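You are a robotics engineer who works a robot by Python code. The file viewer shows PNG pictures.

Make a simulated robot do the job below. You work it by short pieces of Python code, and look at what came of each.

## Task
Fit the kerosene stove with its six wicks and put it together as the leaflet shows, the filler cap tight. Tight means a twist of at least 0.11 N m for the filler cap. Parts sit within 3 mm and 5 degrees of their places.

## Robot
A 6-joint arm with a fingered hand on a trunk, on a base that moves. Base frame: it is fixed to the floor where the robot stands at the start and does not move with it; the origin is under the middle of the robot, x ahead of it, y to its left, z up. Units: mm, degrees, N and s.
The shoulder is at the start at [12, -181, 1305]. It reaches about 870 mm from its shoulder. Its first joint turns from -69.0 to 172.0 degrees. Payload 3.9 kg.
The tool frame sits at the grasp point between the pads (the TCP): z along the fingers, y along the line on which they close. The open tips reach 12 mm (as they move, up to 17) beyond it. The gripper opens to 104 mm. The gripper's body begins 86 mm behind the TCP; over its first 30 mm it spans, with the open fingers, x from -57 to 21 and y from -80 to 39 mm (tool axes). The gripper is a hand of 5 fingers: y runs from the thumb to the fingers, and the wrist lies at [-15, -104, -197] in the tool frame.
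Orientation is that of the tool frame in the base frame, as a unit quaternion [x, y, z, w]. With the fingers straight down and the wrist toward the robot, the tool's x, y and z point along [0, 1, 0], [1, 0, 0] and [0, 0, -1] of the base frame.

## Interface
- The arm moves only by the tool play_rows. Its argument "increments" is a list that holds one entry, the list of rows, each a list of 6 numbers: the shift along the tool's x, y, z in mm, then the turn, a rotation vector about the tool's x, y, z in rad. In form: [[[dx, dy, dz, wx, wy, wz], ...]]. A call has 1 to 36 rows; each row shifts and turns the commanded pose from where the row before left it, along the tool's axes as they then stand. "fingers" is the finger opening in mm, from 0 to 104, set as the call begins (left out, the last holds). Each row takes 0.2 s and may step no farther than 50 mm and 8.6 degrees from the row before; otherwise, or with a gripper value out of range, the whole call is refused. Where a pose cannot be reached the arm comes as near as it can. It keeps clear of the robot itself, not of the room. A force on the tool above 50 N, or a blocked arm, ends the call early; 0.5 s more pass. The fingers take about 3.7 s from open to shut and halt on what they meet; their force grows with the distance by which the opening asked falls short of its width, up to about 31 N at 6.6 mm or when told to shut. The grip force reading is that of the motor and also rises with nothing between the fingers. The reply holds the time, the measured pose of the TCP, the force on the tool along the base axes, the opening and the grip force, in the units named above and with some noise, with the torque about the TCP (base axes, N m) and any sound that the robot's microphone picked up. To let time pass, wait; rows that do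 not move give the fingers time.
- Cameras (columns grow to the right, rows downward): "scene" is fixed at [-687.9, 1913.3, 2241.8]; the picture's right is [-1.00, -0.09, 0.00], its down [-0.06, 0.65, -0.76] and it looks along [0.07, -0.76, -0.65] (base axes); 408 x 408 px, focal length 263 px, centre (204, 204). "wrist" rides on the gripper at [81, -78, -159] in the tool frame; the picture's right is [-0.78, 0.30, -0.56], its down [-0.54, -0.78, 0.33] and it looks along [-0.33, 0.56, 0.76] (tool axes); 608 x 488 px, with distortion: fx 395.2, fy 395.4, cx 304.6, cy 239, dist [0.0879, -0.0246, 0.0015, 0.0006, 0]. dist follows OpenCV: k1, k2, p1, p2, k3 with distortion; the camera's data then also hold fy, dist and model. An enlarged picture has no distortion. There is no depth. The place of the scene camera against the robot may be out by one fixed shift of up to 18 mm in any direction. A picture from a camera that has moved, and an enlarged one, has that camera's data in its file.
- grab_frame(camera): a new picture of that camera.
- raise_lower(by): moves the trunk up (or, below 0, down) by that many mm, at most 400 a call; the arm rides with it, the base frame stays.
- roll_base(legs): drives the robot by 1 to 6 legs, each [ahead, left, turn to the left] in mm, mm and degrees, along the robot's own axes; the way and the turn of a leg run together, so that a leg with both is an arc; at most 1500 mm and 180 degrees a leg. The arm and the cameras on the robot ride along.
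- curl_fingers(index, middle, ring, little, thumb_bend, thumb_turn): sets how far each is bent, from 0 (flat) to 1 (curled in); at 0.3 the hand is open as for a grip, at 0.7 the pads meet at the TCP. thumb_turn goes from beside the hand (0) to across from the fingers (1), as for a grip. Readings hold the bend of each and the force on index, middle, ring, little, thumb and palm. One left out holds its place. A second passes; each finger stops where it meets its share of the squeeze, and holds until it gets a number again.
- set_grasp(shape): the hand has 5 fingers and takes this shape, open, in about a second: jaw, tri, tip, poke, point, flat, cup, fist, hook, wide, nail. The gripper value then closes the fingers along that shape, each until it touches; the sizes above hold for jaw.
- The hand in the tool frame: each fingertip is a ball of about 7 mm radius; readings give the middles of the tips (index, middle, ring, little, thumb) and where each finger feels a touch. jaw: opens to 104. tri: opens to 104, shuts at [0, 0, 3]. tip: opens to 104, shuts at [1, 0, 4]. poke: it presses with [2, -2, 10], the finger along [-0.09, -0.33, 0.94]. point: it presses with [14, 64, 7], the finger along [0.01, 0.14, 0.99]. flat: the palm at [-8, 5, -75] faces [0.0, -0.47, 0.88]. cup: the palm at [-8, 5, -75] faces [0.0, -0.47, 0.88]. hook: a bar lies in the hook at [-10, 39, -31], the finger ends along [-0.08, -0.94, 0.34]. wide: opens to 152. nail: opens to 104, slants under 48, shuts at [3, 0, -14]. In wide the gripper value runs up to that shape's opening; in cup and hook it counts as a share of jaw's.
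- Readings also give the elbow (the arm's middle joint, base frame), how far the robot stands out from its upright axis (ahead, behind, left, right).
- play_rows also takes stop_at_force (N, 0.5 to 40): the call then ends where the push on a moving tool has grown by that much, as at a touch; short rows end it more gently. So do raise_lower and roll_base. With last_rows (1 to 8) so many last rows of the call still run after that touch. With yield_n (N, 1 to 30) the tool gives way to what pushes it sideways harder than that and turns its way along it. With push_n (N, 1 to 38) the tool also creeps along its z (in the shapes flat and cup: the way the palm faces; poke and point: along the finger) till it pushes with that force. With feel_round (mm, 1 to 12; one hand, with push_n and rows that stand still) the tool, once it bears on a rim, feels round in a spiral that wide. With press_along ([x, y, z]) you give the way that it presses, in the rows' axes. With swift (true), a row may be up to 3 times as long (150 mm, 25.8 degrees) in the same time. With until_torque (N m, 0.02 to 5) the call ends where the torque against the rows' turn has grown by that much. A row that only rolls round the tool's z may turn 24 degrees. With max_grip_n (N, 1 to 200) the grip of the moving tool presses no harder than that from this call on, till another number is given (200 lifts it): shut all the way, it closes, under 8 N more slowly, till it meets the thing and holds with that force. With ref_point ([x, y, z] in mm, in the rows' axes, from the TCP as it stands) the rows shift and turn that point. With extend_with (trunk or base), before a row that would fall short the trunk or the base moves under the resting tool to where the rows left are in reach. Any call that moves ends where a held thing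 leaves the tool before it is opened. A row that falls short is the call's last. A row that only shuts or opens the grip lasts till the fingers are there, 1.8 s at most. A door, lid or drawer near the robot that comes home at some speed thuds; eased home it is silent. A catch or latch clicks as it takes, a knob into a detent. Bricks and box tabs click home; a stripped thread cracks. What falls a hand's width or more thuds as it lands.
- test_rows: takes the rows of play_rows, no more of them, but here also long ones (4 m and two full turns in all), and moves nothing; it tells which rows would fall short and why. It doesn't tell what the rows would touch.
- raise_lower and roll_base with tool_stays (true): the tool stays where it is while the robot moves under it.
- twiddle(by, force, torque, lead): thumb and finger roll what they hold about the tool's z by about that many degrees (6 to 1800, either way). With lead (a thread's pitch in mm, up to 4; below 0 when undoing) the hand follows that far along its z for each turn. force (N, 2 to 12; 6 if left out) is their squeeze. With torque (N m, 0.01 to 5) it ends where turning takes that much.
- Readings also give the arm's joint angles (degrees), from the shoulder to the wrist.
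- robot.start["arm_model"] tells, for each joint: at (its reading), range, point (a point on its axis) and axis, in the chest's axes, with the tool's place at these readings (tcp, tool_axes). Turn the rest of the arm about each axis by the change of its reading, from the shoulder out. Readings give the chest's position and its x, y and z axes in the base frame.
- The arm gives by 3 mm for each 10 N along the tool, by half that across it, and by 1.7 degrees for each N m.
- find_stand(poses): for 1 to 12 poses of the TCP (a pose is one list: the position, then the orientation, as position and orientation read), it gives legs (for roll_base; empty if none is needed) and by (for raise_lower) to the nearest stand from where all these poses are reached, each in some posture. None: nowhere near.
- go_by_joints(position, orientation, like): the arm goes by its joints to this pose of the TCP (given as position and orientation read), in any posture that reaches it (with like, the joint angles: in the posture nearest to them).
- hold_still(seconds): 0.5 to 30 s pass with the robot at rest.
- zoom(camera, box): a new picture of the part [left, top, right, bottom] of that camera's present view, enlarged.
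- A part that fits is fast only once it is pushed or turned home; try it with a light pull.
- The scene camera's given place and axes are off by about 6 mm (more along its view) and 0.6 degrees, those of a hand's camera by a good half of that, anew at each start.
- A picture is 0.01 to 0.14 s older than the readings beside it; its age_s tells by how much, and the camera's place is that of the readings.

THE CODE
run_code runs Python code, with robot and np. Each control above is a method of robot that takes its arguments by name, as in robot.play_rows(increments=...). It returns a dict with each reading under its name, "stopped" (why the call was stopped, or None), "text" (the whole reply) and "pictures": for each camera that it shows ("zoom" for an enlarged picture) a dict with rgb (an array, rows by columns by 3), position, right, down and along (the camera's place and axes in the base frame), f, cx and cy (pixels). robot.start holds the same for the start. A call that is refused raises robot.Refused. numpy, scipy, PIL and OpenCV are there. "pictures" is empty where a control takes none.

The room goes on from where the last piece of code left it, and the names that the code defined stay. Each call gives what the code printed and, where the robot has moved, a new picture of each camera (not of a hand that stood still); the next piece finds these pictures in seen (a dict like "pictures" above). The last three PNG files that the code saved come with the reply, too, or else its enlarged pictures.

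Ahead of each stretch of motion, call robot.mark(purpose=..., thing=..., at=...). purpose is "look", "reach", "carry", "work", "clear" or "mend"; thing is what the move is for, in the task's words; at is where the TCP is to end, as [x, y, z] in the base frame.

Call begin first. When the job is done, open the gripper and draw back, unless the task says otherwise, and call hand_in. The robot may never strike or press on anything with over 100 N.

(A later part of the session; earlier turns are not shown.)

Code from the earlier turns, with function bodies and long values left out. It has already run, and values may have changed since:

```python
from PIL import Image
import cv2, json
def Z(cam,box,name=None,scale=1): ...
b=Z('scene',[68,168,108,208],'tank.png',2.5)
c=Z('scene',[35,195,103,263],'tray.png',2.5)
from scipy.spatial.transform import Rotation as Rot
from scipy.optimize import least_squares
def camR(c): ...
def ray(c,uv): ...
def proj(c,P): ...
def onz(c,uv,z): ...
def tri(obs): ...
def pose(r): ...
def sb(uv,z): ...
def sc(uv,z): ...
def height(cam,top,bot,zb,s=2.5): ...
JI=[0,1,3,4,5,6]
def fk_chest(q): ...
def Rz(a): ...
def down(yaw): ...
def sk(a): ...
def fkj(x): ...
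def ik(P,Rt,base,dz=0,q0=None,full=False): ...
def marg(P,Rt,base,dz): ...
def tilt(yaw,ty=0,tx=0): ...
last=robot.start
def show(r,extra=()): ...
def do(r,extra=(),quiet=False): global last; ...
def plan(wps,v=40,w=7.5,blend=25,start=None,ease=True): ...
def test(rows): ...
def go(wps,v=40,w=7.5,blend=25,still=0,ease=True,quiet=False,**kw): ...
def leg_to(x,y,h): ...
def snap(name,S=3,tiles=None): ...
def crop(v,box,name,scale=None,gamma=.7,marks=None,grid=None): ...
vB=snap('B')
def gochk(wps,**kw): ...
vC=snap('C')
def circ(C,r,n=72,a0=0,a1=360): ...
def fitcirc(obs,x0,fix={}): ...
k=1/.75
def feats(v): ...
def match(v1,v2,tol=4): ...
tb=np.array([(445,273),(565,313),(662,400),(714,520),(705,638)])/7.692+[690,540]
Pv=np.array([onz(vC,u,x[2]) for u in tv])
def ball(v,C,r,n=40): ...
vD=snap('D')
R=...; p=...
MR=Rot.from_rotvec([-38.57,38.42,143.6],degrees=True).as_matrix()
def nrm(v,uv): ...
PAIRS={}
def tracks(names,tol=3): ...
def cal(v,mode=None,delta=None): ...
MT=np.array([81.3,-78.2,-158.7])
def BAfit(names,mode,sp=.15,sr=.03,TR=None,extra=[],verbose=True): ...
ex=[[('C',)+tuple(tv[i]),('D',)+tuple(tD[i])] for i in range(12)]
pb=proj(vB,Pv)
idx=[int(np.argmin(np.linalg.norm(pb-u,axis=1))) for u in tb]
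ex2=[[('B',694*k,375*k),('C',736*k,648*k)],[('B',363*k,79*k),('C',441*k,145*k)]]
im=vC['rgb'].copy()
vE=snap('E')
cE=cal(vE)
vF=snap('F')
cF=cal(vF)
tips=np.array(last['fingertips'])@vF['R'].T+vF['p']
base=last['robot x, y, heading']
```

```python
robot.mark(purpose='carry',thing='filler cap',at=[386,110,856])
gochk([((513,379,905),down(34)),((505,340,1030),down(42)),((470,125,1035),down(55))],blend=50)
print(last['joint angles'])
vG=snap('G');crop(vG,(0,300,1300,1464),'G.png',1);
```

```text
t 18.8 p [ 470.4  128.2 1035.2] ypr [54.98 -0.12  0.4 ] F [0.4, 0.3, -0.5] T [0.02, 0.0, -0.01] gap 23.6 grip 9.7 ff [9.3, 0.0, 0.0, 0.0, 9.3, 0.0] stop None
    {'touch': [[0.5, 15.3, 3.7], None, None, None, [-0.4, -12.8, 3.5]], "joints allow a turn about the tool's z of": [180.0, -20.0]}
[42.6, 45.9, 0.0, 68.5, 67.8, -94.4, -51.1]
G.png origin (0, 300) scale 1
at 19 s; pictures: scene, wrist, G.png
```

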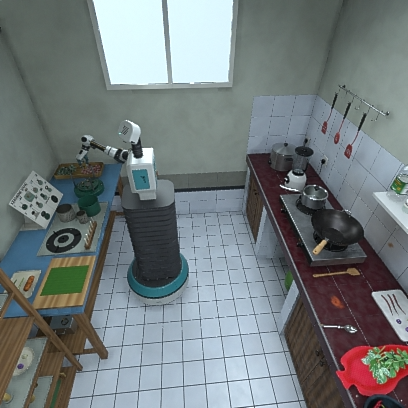

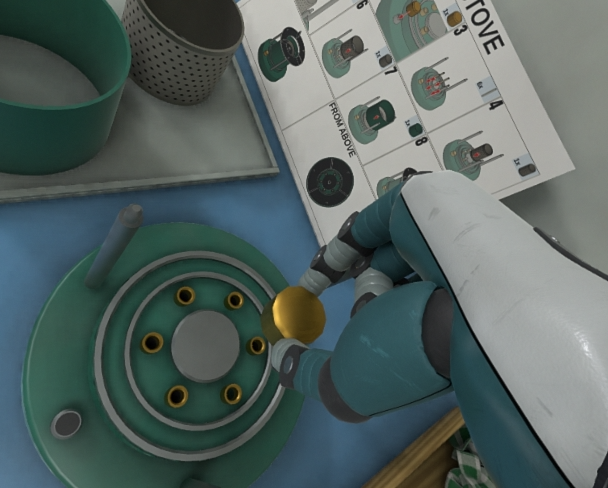

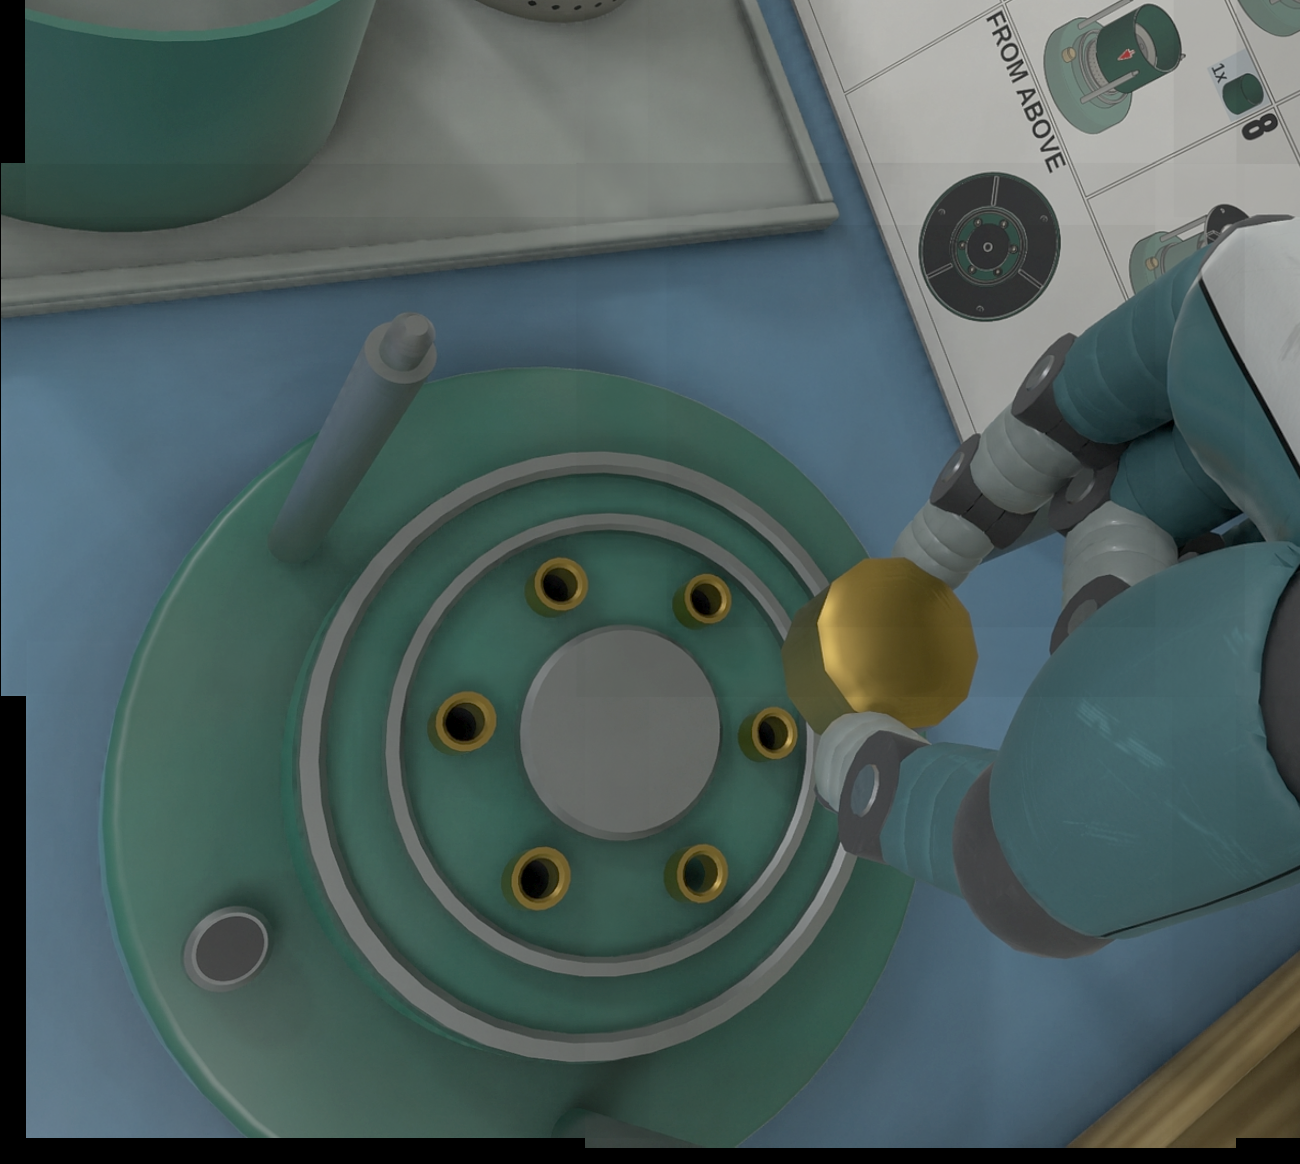

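```python
for mode in ('cam','tcp'):
    dl,VV,X=BAfit(['B','C','D','E','G'],mode,sp=.4,sr=.08,extra=ex2+ex*3)
    print('cap',X[-12:].mean(0))
    if mode=='cam': VG=VV['G']
def shifted(cam,off=np.array([-9,12.3,0])):
    o=dict(cam);o['position']=cam['position']+off;return o
bS=shifted(b)
for nm,ug,us in [('neck',(231,1247),(840,400)),('boss',(623,1030),(505,410)),('postB',(415,622),(543,236)),('t',(563,884),(492,484)),('t',(707,899),(375,462)),('t',(774,1032),(390,384)),('t',(702,1173),(516,329)),('t',(541,1178),(631,351))]:
    print(nm,tri([(VG,ug),(bS,np.array(us)/2.5)]))
```

```text
cam tracks 691 cost 210.8 delta [ 0.07 -2.38 -1.3   0.19 -0.23  0.11] sd [0.67 0.76 1.63 0.09 0.08 0.13] tips [ 0.33 -1.01 -0.38  0.78]
[[387.     0.01   0.05  -0.07   0.01   0.04  -0.02]
 [384.    -0.56  -0.29   0.06   0.01  -0.07   0.07]
 [332.     0.63   0.28   0.05  -0.04   0.06  -0.09]
 [160.    -0.06  -0.19  -0.09   0.01  -0.03   0.04]
 [413.    -0.02   0.16   0.05   0.    -0.02   0.01]]
cap [513.73 381.57 803.72]
tcp tracks 691 cost 212.9 delta [-0.15 -2.74 -1.14  0.17 -0.21  0.02] sd [0.68 0.77 1.63 0.09 0.08 0.14] tips [ 0.47 -0.65 -0.34  1.12]
[[387.     0.14  -0.05   0.13   0.04  -0.02  -0.01]
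 [384.    -0.15  -0.33  -0.18  -0.05  -0.    -0.09]
 [332.    -0.39   0.51  -0.01  -0.06  -0.03   0.09]
 [160.     0.39  -0.25   0.22   0.02   0.02   0.04]
 [413.    -0.02  -0.01  -0.13   0.06   0.02  -0.03]]
cap [513.65 381.72 805.57]
neck (array([389.79, 102.22, 846.32]), [1.01, 1.01])
boss (array([489.73, 136.66, 860.75]), [1.39, 1.39])
postB (array([411.18, 204.98, 986.13]), [0.26, 0.26])
t (array([476.39, 179.8 , 861.97]), [0.34, 0.34])
t (array([521.16, 171.17, 861.83]), [0.92, 0.92])
t (array([535.26, 127.99, 862.84]), [0.58, 0.58])
t (array([504.66,  93.51, 863.78]), [0.42, 0.42])
t (array([459.82, 102.11, 863.29]), [0.01, 0.01])
at 19 s; pictures: none, as the robot has not moved
```

```python
DELTA=np.array([0,-2.5,-1.2,.18,-.22,.07])
gochk([((386,103,1030),down(80)),((386,103,895),down(85))],blend=35)
print(last['joint angles'])
vH=snap('H');crop(vH,(0,300,1300,1464),'H.png',1);
```

```text
t 21.2 p [387.9 101.4 895. ] ypr [84.96  0.46  0.09] F [-0.9, 0.3, 0.9] T [-0.04, 0.01, -0.01] gap 23.6 grip 9.5 ff [9.3, 0.0, 0.0, 0.1, 9.3, 0.1] stop None
    {'touch': [[-0.4, 15.7, 3.9], None, None, None, [0.2, -13.3, 3.0]], "joints allow a turn about the tool's z of": [210.0, -20.0]}
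[32.8, 45.3, 0.0, 55.7, 73.8, -98.7, -91.4]
H.png origin (0, 300) scale 1
at 21 s; pictures: scene, wrist, H.png
```

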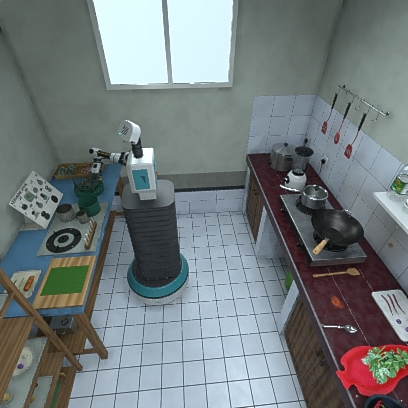

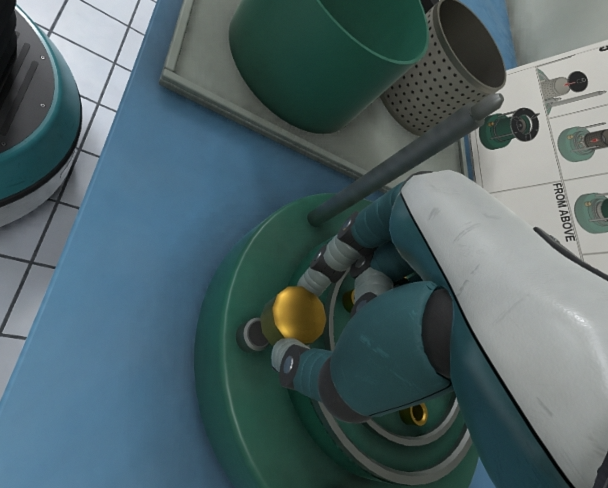

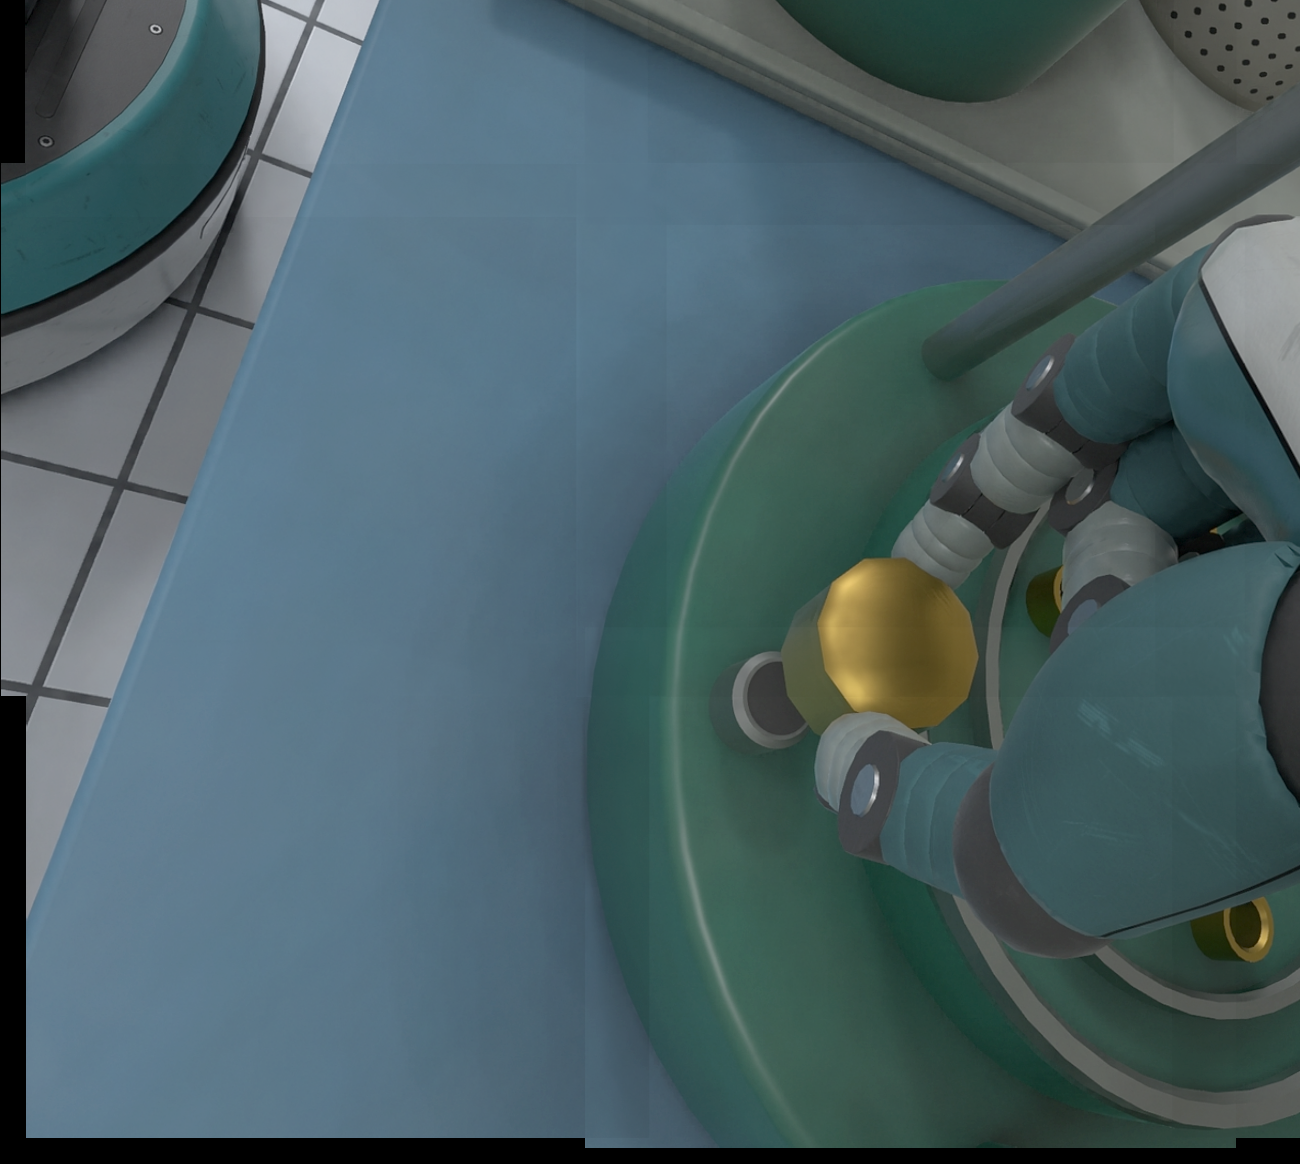

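```python
crop(vH,(690,840,1000,1070),'c1.png',4);crop(vG,(160,1180,300,1310),'c2.png',7)
a1=crop(vH,(1170,1170,1300,1290),None,4);a2=crop(vH,(1400,240,1530,360),None,4);a3=crop(vG,(340,590,470,710),None,4)
Image.fromarray(np.hstack([a1,a2,a3])).save('c3.png')
```

```text
c1.png origin (690, 840) scale 4
c2.png origin (160, 1180) scale 7
at 21 s; pictures: c1.png, c2.png, c3.png
```

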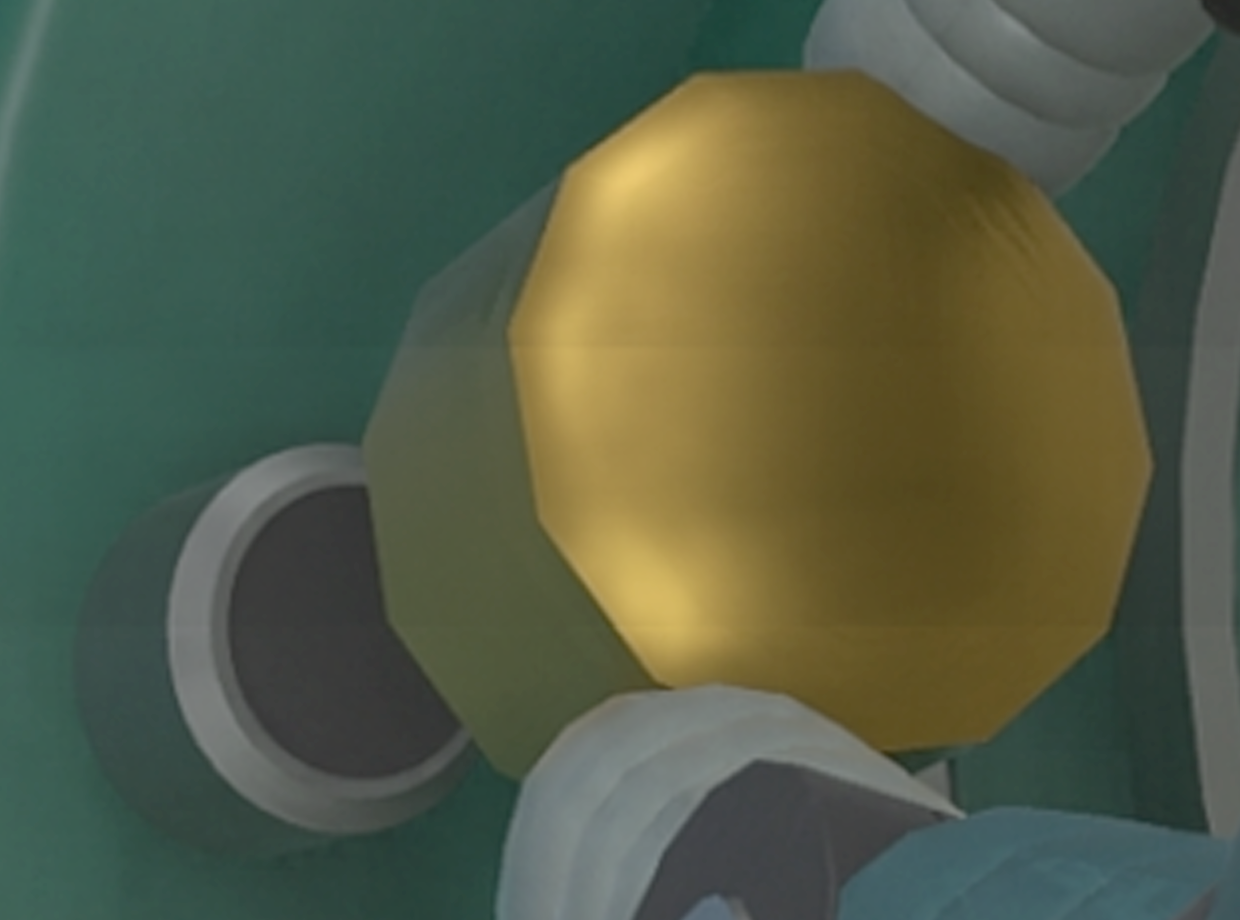

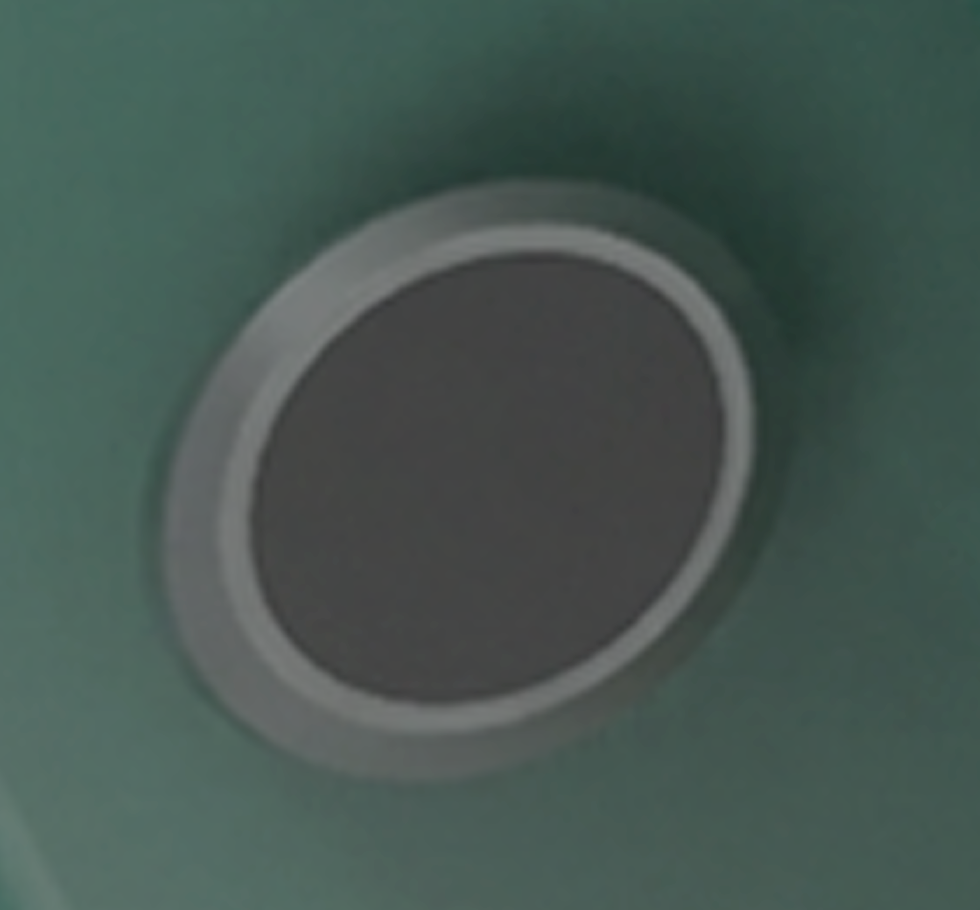

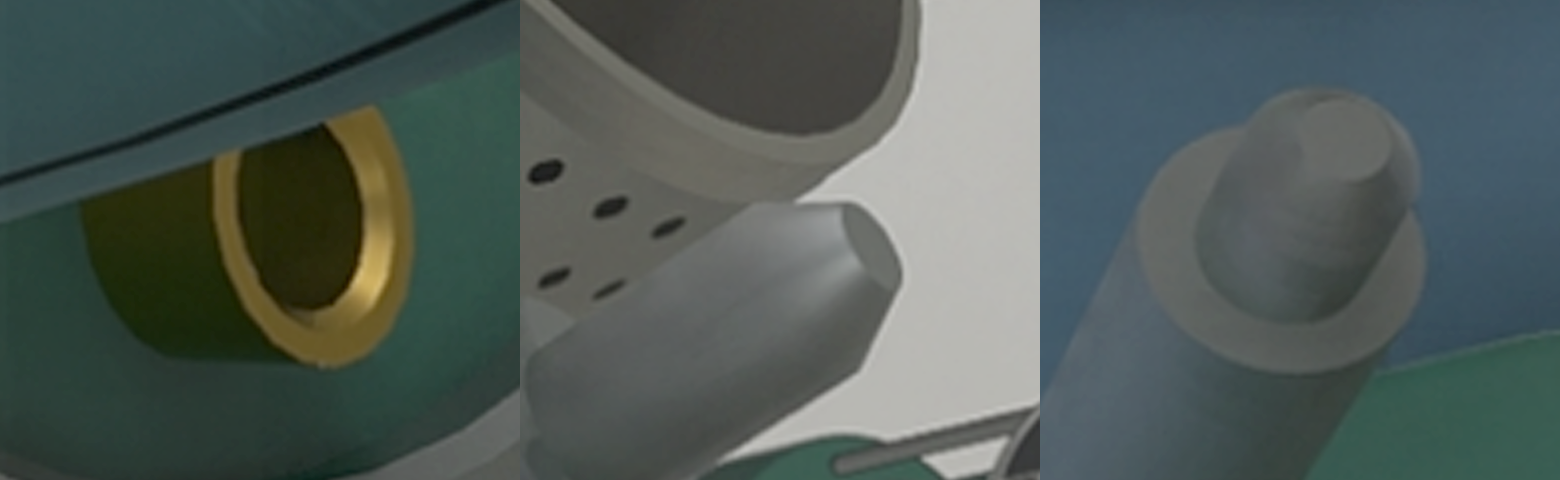

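```python
def toolcam(dl=None):
    dl=DELTA if dl is None else dl
    Rm=MR@Rot.from_rotvec(dl[3:],degrees=True).as_matrix()
    return dict(position=MT+MR@dl[:3],right=Rm[:,0],down=Rm[:,1],along=Rm[:,2],f=1185.6,cx=913.8,cy=717.)
def to_tool(vc,P,dl=None):
    tc=toolcam(dl);return tc['position']+camR(tc)@camR(vc).T@(np.array(P)-vc['position'])
nG=np.array([(540,251),(727,430),(440,704),(251,520),(340,320),(660,295),(640,610),(300,645)])/7+[160,1180]
nH=np.array([(350,485),(228,620),(360,779),(262,522),(275,735),(440,747)])/4+[690,840]
tuH=np.array([(213,185),(330,367),(414,230),(395,140),(245,300),(392,325)])/4+[1170,1170]
xt,_=fitcirc([(cal(vH),tuH)],(460,102,863,7),{2:863});print(xt)
ex3=[[('G',340+(1347-1040)/4,590+140/4),('H',1400+(871-520)/4,240+247/4)],[('G',541,1178),('H',)+tuple(proj(cal(vH),xt[:3])[0])]]
for mode in ('cam','tcp'):
    dl,VV,X=BAfit(['B','C','D','E','G','H'],mode,sp=.5,sr=.09,extra=ex2+ex*3+ex3*4)
    print(X[-2:])
    xn,e=fitcirc([(VV['G'],nG),(VV['H'],nH)],(389,103,846,7));print('neck',xn,e)
    pt=to_tool(VV['H'],xn[:3],dl);print('neck in tool',pt,'reading frame',vH['p']+vH['R']@pt)
    top=np.array([(695,74),(859,70),(1010,157),(1117,295),(1153,467),(1109,630),(988,740),(660,683),(540,521),(509,330),(566,168)])/4+[690,840]
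    ti=[0,1,2,3,4,5,6,8,9,10,11];bot=np.array([(503,775),(389,617),(362,441),(422,289)])/4+[690,840];bi=[8,9,10,11]
    def res(x):
        a=np.radians(45+30*np.array(ti+bi));Pl=np.c_[14.6*np.cos(a),14.6*np.sin(a),[0]*11+[x[6]]*4]
        return (proj(toolcam(dl),Pl@Rot.from_rotvec(x[3:6],degrees=True).as_matrix().T+x[:3])-np.r_[top,bot]).ravel()
    s=least_squares(res,[0,0,-4,0,0,0,16]);print('cap in tool',s.x,np.abs(s.fun).max())
```

```text
[503.95  93.64 863.     7.72]
cam tracks 731 cost 273.9 delta [ 0.02 -2.56 -1.6   0.19 -0.24  0.15] sd [0.66 0.7  1.35 0.09 0.08 0.11] tips [ 0.41 -0.82 -0.26  0.87]
[[392.     0.05   0.08  -0.06   0.01   0.05  -0.02]
 [394.    -0.55  -0.32   0.05   0.01  -0.05   0.06]
 [329.     0.72   0.24  -0.02  -0.03   0.07  -0.09]
 [159.     0.01  -0.26  -0.16   0.02  -0.02   0.04]
 [428.    -0.03  -0.01   0.07   0.    -0.01   0.  ]
 [166.    -0.26   0.18   0.13  -0.    -0.07   0.03]]
[[411.48 205.44 984.55]
 [453.04  91.65 903.99]]
neck [390.38 102.97 844.51   7.1 ] 0.10776759261294495
neck in tool [-2.69  2.35 50.87] reading frame [390.67 103.1  844.11]
cap in tool [ 2.42  1.05 -0.89  2.51 -7.58 -0.51 15.45] 1.7076233633903257
tcp tracks 731 cost 275.4 delta [-0.23 -2.45 -1.8   0.18 -0.16  0.05] sd [0.66 0.7  1.35 0.09 0.08 0.11] tips [ 0.35 -1.01 -0.33  0.63]
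[[392.     0.17   0.01   0.06   0.03  -0.04  -0.01]
 [394.    -0.2   -0.37  -0.19  -0.07  -0.01  -0.1 ]
 [329.    -0.37   0.57   0.1   -0.06  -0.04   0.1 ]
 [159.     0.44  -0.22   0.36   0.01   0.     0.04]
 [428.    -0.41  -0.18  -0.41   0.03   0.02  -0.04]
 [166.     0.36   0.22   0.05   0.05   0.05   0.02]]
[[412.19 206.39 984.17]
 [453.88  91.92 904.13]]
neck [391.05 102.94 844.96   7.1 ] 0.1171731828511089
neck in tool [-2.59  2.   50.24] reading frame [390.54 102.77 844.74]
cap in tool [ 2.35  0.82 -1.02  2.51 -7.7  -0.56 15.45] 1.7076229333815718
at 21 s; pictures: none, as the robot has not moved
```

```python
ex3[1][0]=('G',702,1173)
dl,VV,X=BAfit(['B','C','D','E','G','H'],'cam',sp=.5,sr=.09,extra=ex2+ex*3+ex3*4,verbose=False);print(dl,X[-2:])
DELTA=dl
xn,e=fitcirc([(VV['G'],nG),(VV['H'],nH)],(389,103,846,7));pt=to_tool(VV['H'],xn[:3],dl);print('neck',xn,'in tool',pt,'reading frame',vH['p']+vH['R']@pt)
def capmodel(x):
    a=np.radians(45+30*np.arange(24));Pl=np.c_[14.6*np.cos(a),14.6*np.sin(a),[0]*12+[x[6]]*12]
    return Pl@Rot.from_rotvec(x[3:6],degrees=True).as_matrix().T+x[:3]
s=least_squares(res,[0,0,-4,0,0,0,16]);print(s.x,s.fun.reshape(-1,2).T)
tcH=dict(toolcam(),rgb=vH['rgb']);tcF=dict(toolcam(),rgb=vF['rgb'])
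a1=crop(tcH,(770,830,1020,1060),None,3,marks=capmodel(s.x));a2=crop(tcF,(770,830,1020,1060),None,3,marks=capmodel([0,1,-4.3,0,0,0,16]))
Image.fromarray(np.hstack([a1,a2])).save('c3.png')
Z('scene',[85,175,110,200],'c2.png',2);
```

```text
[ 0.03 -2.55 -1.58  0.19 -0.24  0.15] [[411.49 205.43 984.53]
 [504.91  93.58 861.98]]
neck [390.38 102.97 844.54   7.1 ] in tool [-2.69  2.33 50.83] reading frame [390.66 103.08 844.15]
[ 2.4   1.05 -0.88  2.51 -7.58 -0.51 15.45] [[ 0.38 -0.67 -0.57 -0.39  0.15  0.21  0.6  -0.79  0.12  0.06  0.62 -0.86  0.48  0.45  0.18]
 [ 0.33  0.06 -1.71 -0.15  0.59  0.8   0.47 -0.86 -0.25  0.28  0.18 -0.84  1.14  0.38 -0.43]]
at 21 s; pictures: c3.png, c2.png
```

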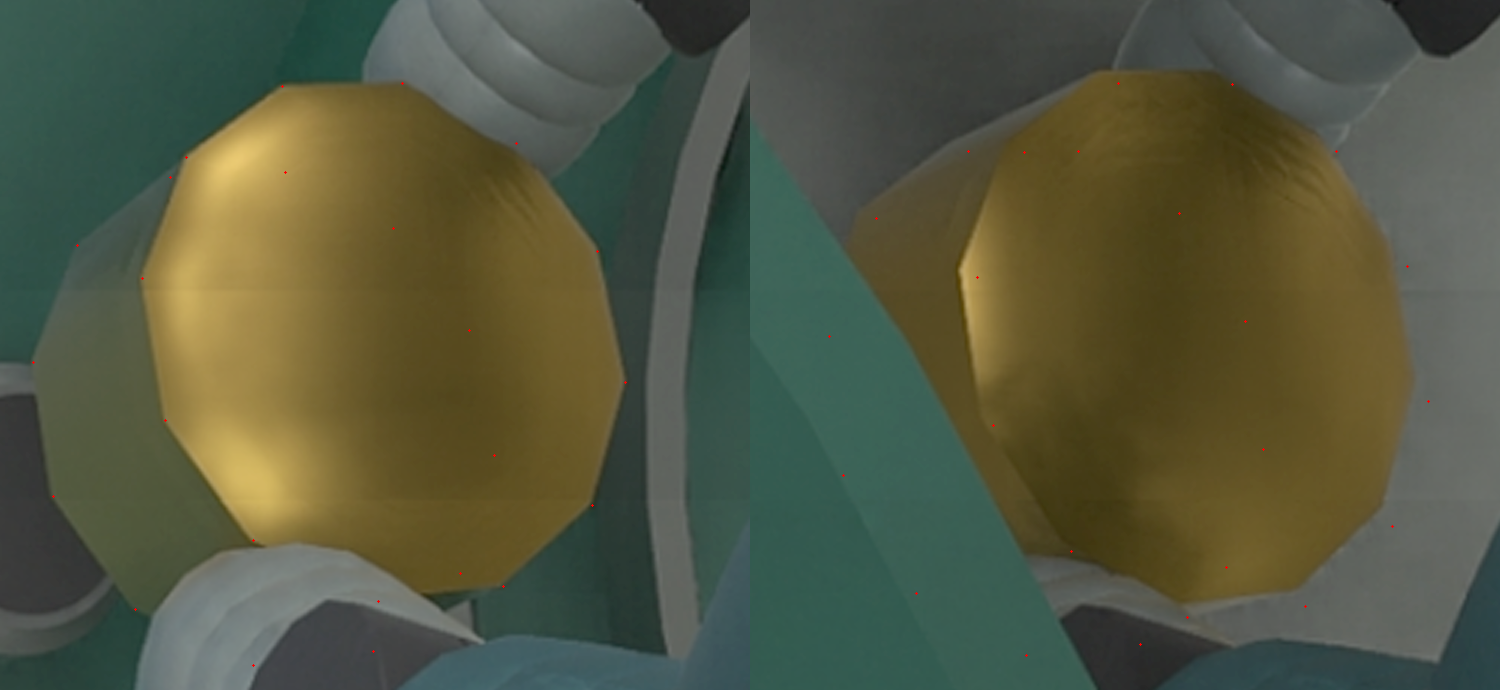

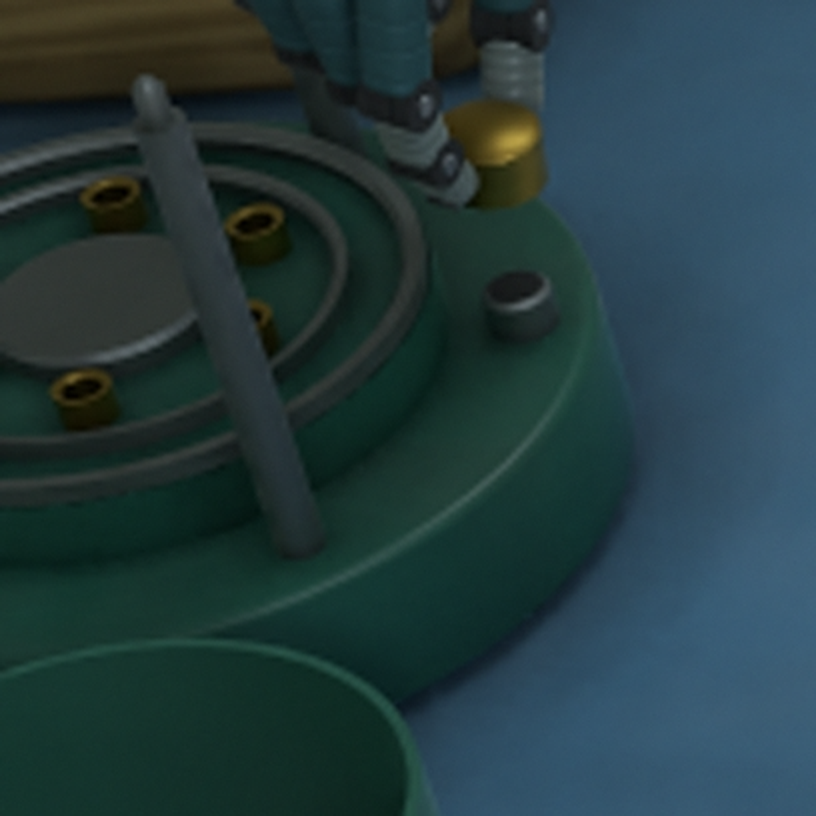

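```python
from scipy.ndimage import map_coordinates
VG,VH=VV['G'],VV['H']
def ring_center(v,uv,z,rad=36):
    "centre of a brass tube's top annulus by colour"
    l,t=int(uv[0]-rad),int(uv[1]-rad);im=v['rgb'][t:t+2*rad,l:l+2*rad].astype(float);return im
tubeG=[(563,884),(707,899),(774,1032),(702,1173),(541,1178),(466,1021)]
TB=np.array([onz(VG,u,862) for u in tubeG]);CT=TB.mean(0);print(TB,CT,np.linalg.norm(TB-CT,axis=1),np.degrees(np.arctan2(*(TB-CT)[:,:2].T[::-1])))
def rr(v,uvs,zs):
    for z in zs: print('  z',z,np.array([np.linalg.norm(onz(v,u,z)[:2]-CT[:2]) for u in uvs]))
print('outer ring outer/inner G');rr(VG,[(299,1060),(595,751),(580,1362),(320,1060),(595,772),(580,1341)],(852,856,860))
print('H');rr(VH,[(986,960),(1230,1427),(999,960),(1230,1404)],(852,856,860))
print('inner ring G');rr(VG,[(386,1050),(605,813),(595,1276),(400,1050),(605,829),(595,1261)],(852,856))
print('H');rr(VH,[(1230,1319),(1230,1303)],(852,856,860))
print('boss');rr(VG,[(520,1030),(720,1030),(620,925),(620,1140)],(856,))
print('neck base',height(VH,(690+78/4,840+650/4),(690+168/4,840+620/4),843,1))
print('post',np.linalg.norm(X[-2][:2]-CT[:2]),np.degrees(np.arctan2(*(X[-2]-CT)[:2][::-1])))
print('shoulder',height(VG,(340+(1283-1040)/4,590+250/4),(340+(1347-1040)/4,590+140/4),984.5,1))
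```

```text
[[475.95 180.04 862.  ]
 [520.03 171.2  862.  ]
 [535.01 128.19 862.  ]
 [504.9   93.59 862.  ]
 [460.06 102.38 862.  ]
 [445.29 145.65 862.  ]] [490.21 136.84 862.  ] [45.49 45.5  45.63 45.68 45.78 45.77] [ 108.27   49.04  -10.93  -71.24 -131.17  168.9 ]
outer ring outer/inner G
  z 852 [83.79 86.76 85.   78.98 79.82 80.11]
  z 856 [84.33 85.38 84.72 79.59 78.53 79.9 ]
  z 860 [84.88 84.03 84.47 80.19 77.27 79.71]
H
  z 852 [60.29 85.33 56.84 81.16]
  z 856 [63.17 84.64 59.77 80.52]
  z 860 [66.07 84.16 62.73 80.1 ]
inner ring G
  z 852 [63.33 66.52 64.58 59.88 61.38 60.89]
  z 856 [64.1  65.34 64.51 60.7  60.27 60.88]
H
  z 852 [65.23 62.14]
  z 856 [64.75 61.69]
  z 860 [64.55 61.52]
boss
  z 856 [29.71 30.42 30.66 30.1 ]
neck base (array([381.24, 100.08, 843.  ]), array([381.18, 100.14, 832.57]))
post 104.40663327824731 138.93195936978856
shoulder (array([411.5 , 205.44, 984.5 ]), array([411.47, 205.46, 971.24]))
at 21 s; pictures: none, as the robot has not moved
```

```python
Rcap=Rot.from_rotvec(s.x[3:6],degrees=True).as_matrix();capb=s.x[:3]+Rcap@[0,0,15.5];print(capb)
NECK=np.array([390.6,103.0,844.3])
Rt=down(82)@Rcap.T
gochk([(NECK+[0,0,7]-Rt@capb,Rt)],v=15,w=4)
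p,R=pose(last);print('cap bottom',p+R@capb,'axis',R@Rcap[:,2])
vI=snap('I');cI=cal(vI)
crop(cI,(690,800,1100,1150),'c1.png',marks=np.r_[circ(NECK-[0,0,11.8],9.7),circ((*CT[:2],856),84.5,300),capmodel(s.x)@R.T+p])
Z('scene',[78,160,118,200],'c2.png',2.5);
```

```text
[ 0.36  0.38 14.47]
NOT MOVED: would fall short: row 3, 4 (row 3: the arm is stretched; short by 6.0 mm and 2.0 degrees; the last pose is in reach with the trunk moved by -150.0 mm; with extend_with the robot looks for a place from which the rows are in reach)
fingertips at the last pose, as now bent (base frame): [[394.0, 120.0, 862.0], [407.0, 94.0, 923.0], [423.0, 88.0, 927.0], [435.0, 85.0, 931.0], [388.0, 83.0, 862.0]]
Traceback (most recent call last):
  File "code31", line 4, in <module>
    gochk([(NECK+[0,0,7]-Rt@capb,Rt)],v=15,w=4)
    ~~~~~^^^^^^^^^^^^^^^^^^^^^^^^^^^^^^^^^^^^^^
  File "code13", line 5, in gochk
    print('NOT MOVED:',t); raise RuntimeError('short')
                           ^^^^^^^^^^^^^^^^^^^^^^^^^^^
RuntimeError: short
at 21 s; pictures: scene, wrist
```

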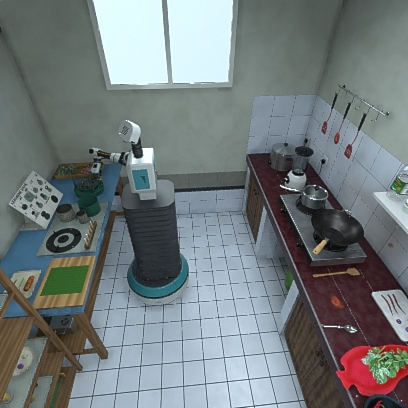

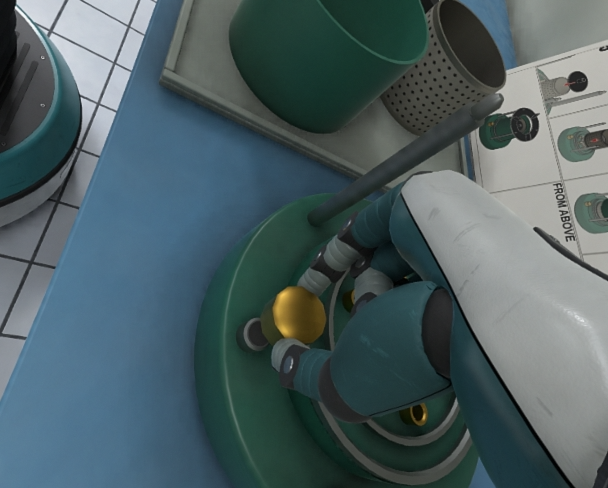

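```python
for dz in (0,-50,-80,-110): print(dz,ik(NECK-[0,0,8]-Rt@capb,Rt,base,dz,q0=np.array(last['joint angles'])[JI]))
do(robot.raise_lower(by=-80,tool_stays=True),['joint angles','elbow'])
gochk([(NECK+[0,0,7]-Rt@capb,Rt)],v=15,w=4)
p,R=pose(last);print('cap bottom',p+R@capb,'axis',R@Rcap[:,2])
vI=snap('I');cI=cal(vI)
crop(cI,(690,800,1100,1150),'c1.png',marks=np.r_[circ(NECK-[0,0,11.8],9.7),circ((*CT[:2],856),84.5,300),capmodel(s.x)@R.T+p])
Z('scene',[78,160,118,200],'c2.png',2.5);
```

```text
0 (array([  60.14,   36.41,    5.7 ,   51.93,  -94.95, -112.61]), np.float64(31.7686885228218))
-50 (array([  52.82,   40.07,   25.26,   59.96, -101.76,  -99.89]), np.float64(0.1538260735689322))
-80 (array([  45.14,   43.03,   41.89,   68.35, -106.21,  -89.66]), np.float64(0.0323824078145439))
-110 (array([  43.35,   45.23,   49.22,   72.53, -108.85,  -83.92]), np.float64(0.008796033878771656))
t 23.1 p [386.4  99.8 897.5] ypr [84.96  0.46 -0.02] F [0.0, 0.1, -0.7] T [-0.02, 0.01, 0.01] gap 23.6 grip 10.1 ff [9.3, 0.0, 0.0, 0.0, 9.3, 0.0] stop None
    joint angles [30.9, 54.3, 0.0, 71.4, 85.6, -102.1, -78.7]
    elbow [86.6, 89.5, 1068.4]
    {'touch': [[0.2, 14.6, 3.9], None, None, None, [-0.3, -14.0, 2.9]]}
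t 25.2 p [391.2 103.2 863. ] ypr [81.33 -2.54  7.55] F [-0.3, -0.5, 0.3] T [0.01, 0.01, 0.0] gap 23.6 grip 10.0 ff [9.2, 0.1, 0.0, 0.1, 9.2, 0.0] stop None
    {'touch': [[-0.1, 15.4, 4.1], None, None, None, [0.1, -12.7, 3.3]], "joints allow a turn about the tool's z of": [170.0, -10.0]}
cap bottom [389.12 104.55 848.73] axis [ 0.  0. -1.]
c1.png origin (690, 800) scale 2.683
at 25 s; pictures: scene, wrist, c1.png, c2.png
```

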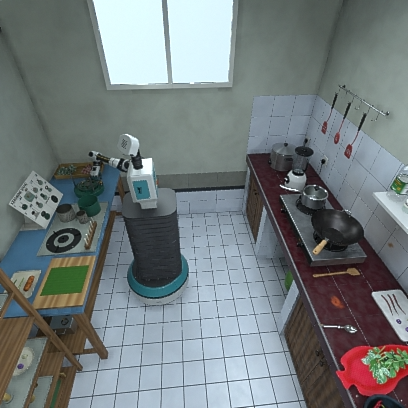

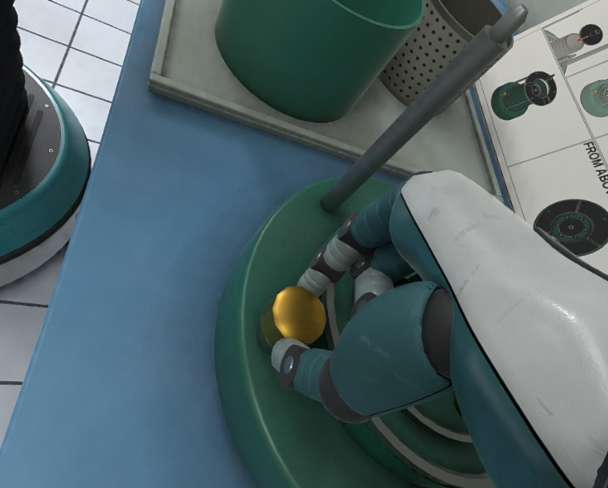

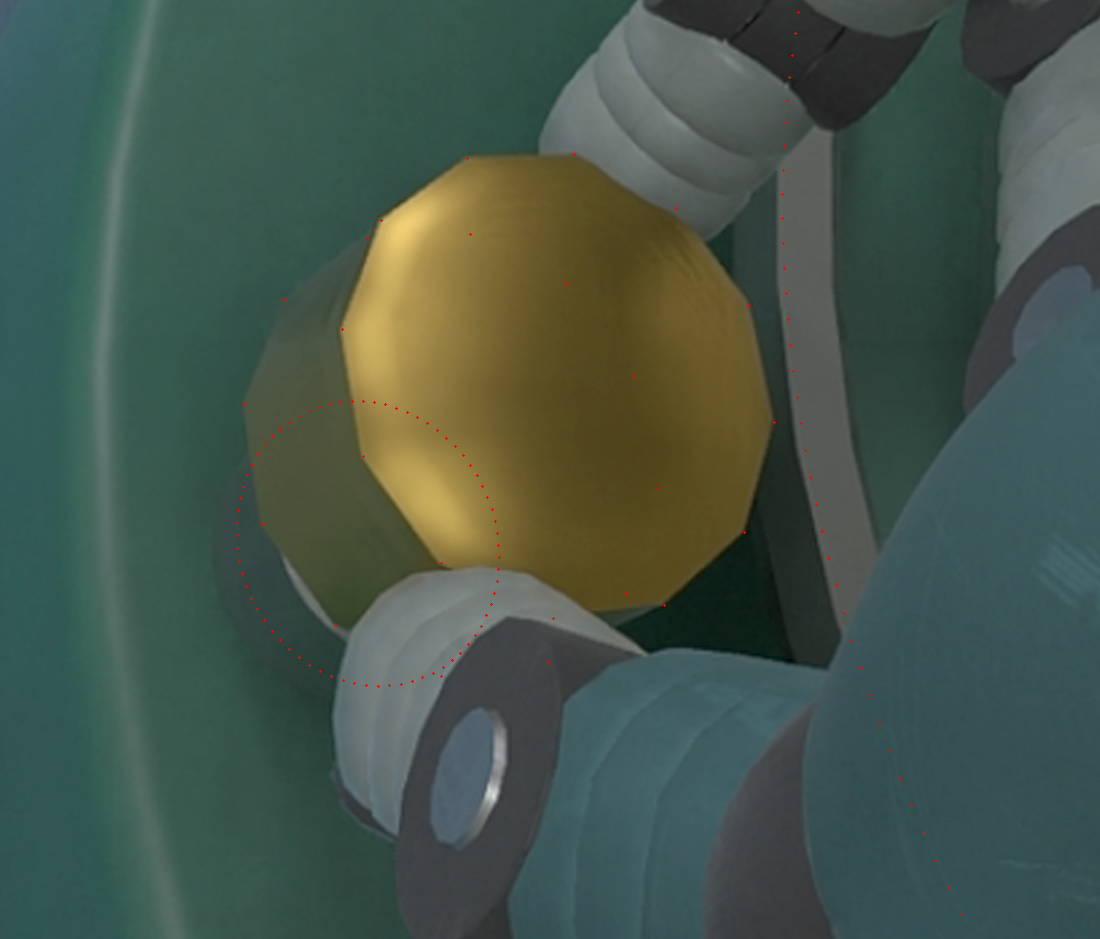

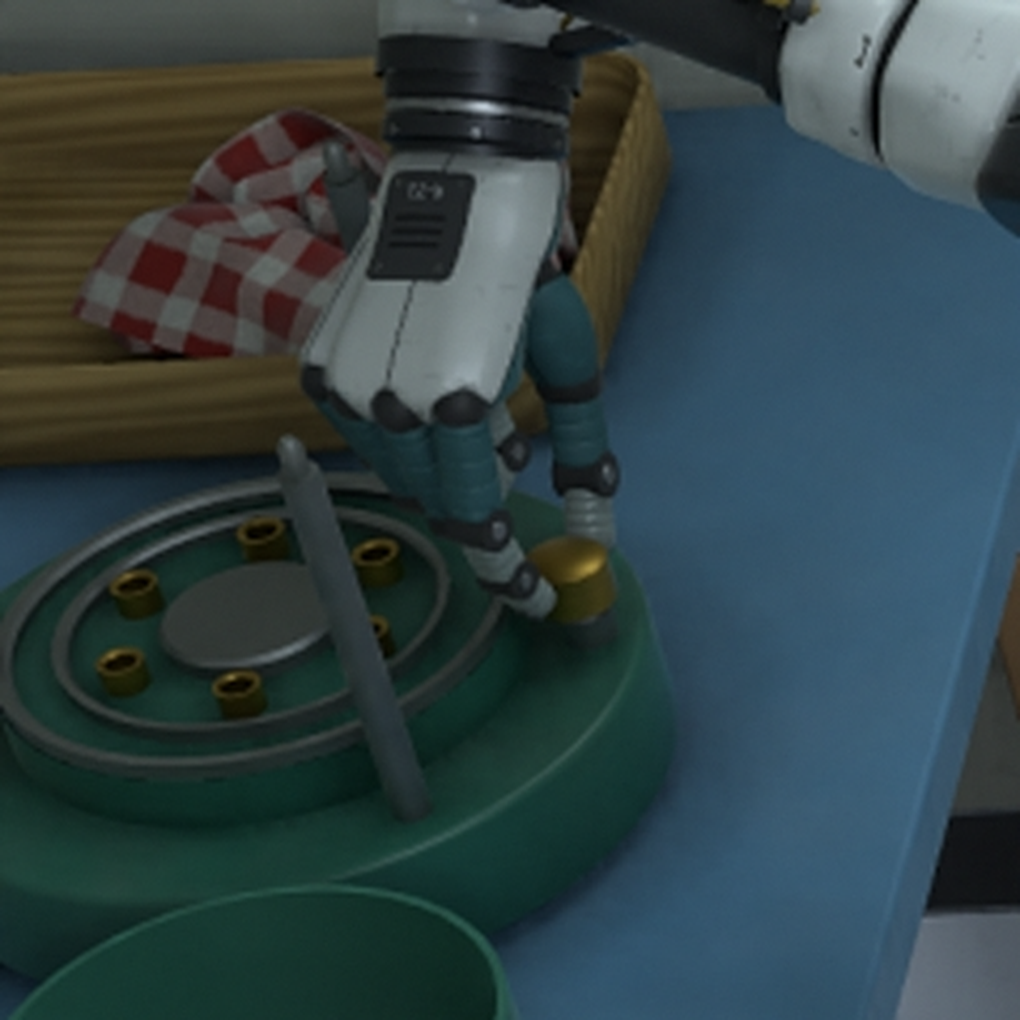

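```python
dl,VV,X=BAfit(['B','C','D','G','H','I'],'cam',sp=.5,sr=.09,extra=ex2+ex*3+ex3*4)
xn,e=fitcirc([(VV['G'],nG),(VV['H'],nH)],(389,103,846,7));pt=to_tool(VV['I'],xn[:3],dl);print('neck',xn,'in tool',pt,'reading frame',vI['p']+vI['R']@pt)
a1=crop(VV['I'],(720,860,1060,1100),None,2.5,marks=np.r_[circ(xn[:3]-[0,0,11.8],9.7),circ(xn[:3]-[0,0,1.5],9.7),circ((*CT[:2],856),84.5,300)])
a2=crop(VV['H'],(690,860,1060,1100),None,2.5,marks=np.r_[circ(xn[:3]-[0,0,11.8],9.7),circ(xn[:3]-[0,0,1.5],9.7),circ((*CT[:2],856),84.5,300)])
Image.fromarray(np.hstack([a1,a2])).save('c3.png')
crop(VV['I'],(1380,0,1640,200),'c1.png',3,marks=X[-2:-1]);
```

```text
cam tracks 727 cost 294.4 delta [ 0.12 -2.26 -0.57  0.24 -0.26  0.16] sd [0.64 0.68 1.26 0.09 0.08 0.11] tips [ 0.44 -0.9  -0.34  1.1 ]
[[393.     0.07   0.01  -0.05   0.01   0.03  -0.01]
 [394.    -0.53  -0.32  -0.01   0.03  -0.04   0.07]
 [252.     0.66   0.09  -0.05  -0.01   0.07  -0.08]
 [426.     0.04   0.08  -0.06  -0.02  -0.     0.02]
 [229.    -0.43   0.49  -0.02  -0.01  -0.03   0.05]
 [183.     0.15  -0.46   0.26   0.02  -0.06  -0.03]]
neck [390.9  103.08 843.65   7.1 ] in tool [-0.81 -1.76 19.46] reading frame [389.33 102.58 843.54]
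c1.png origin (1380, 0) scale 3
at 25 s; pictures: c3.png, c1.png
```

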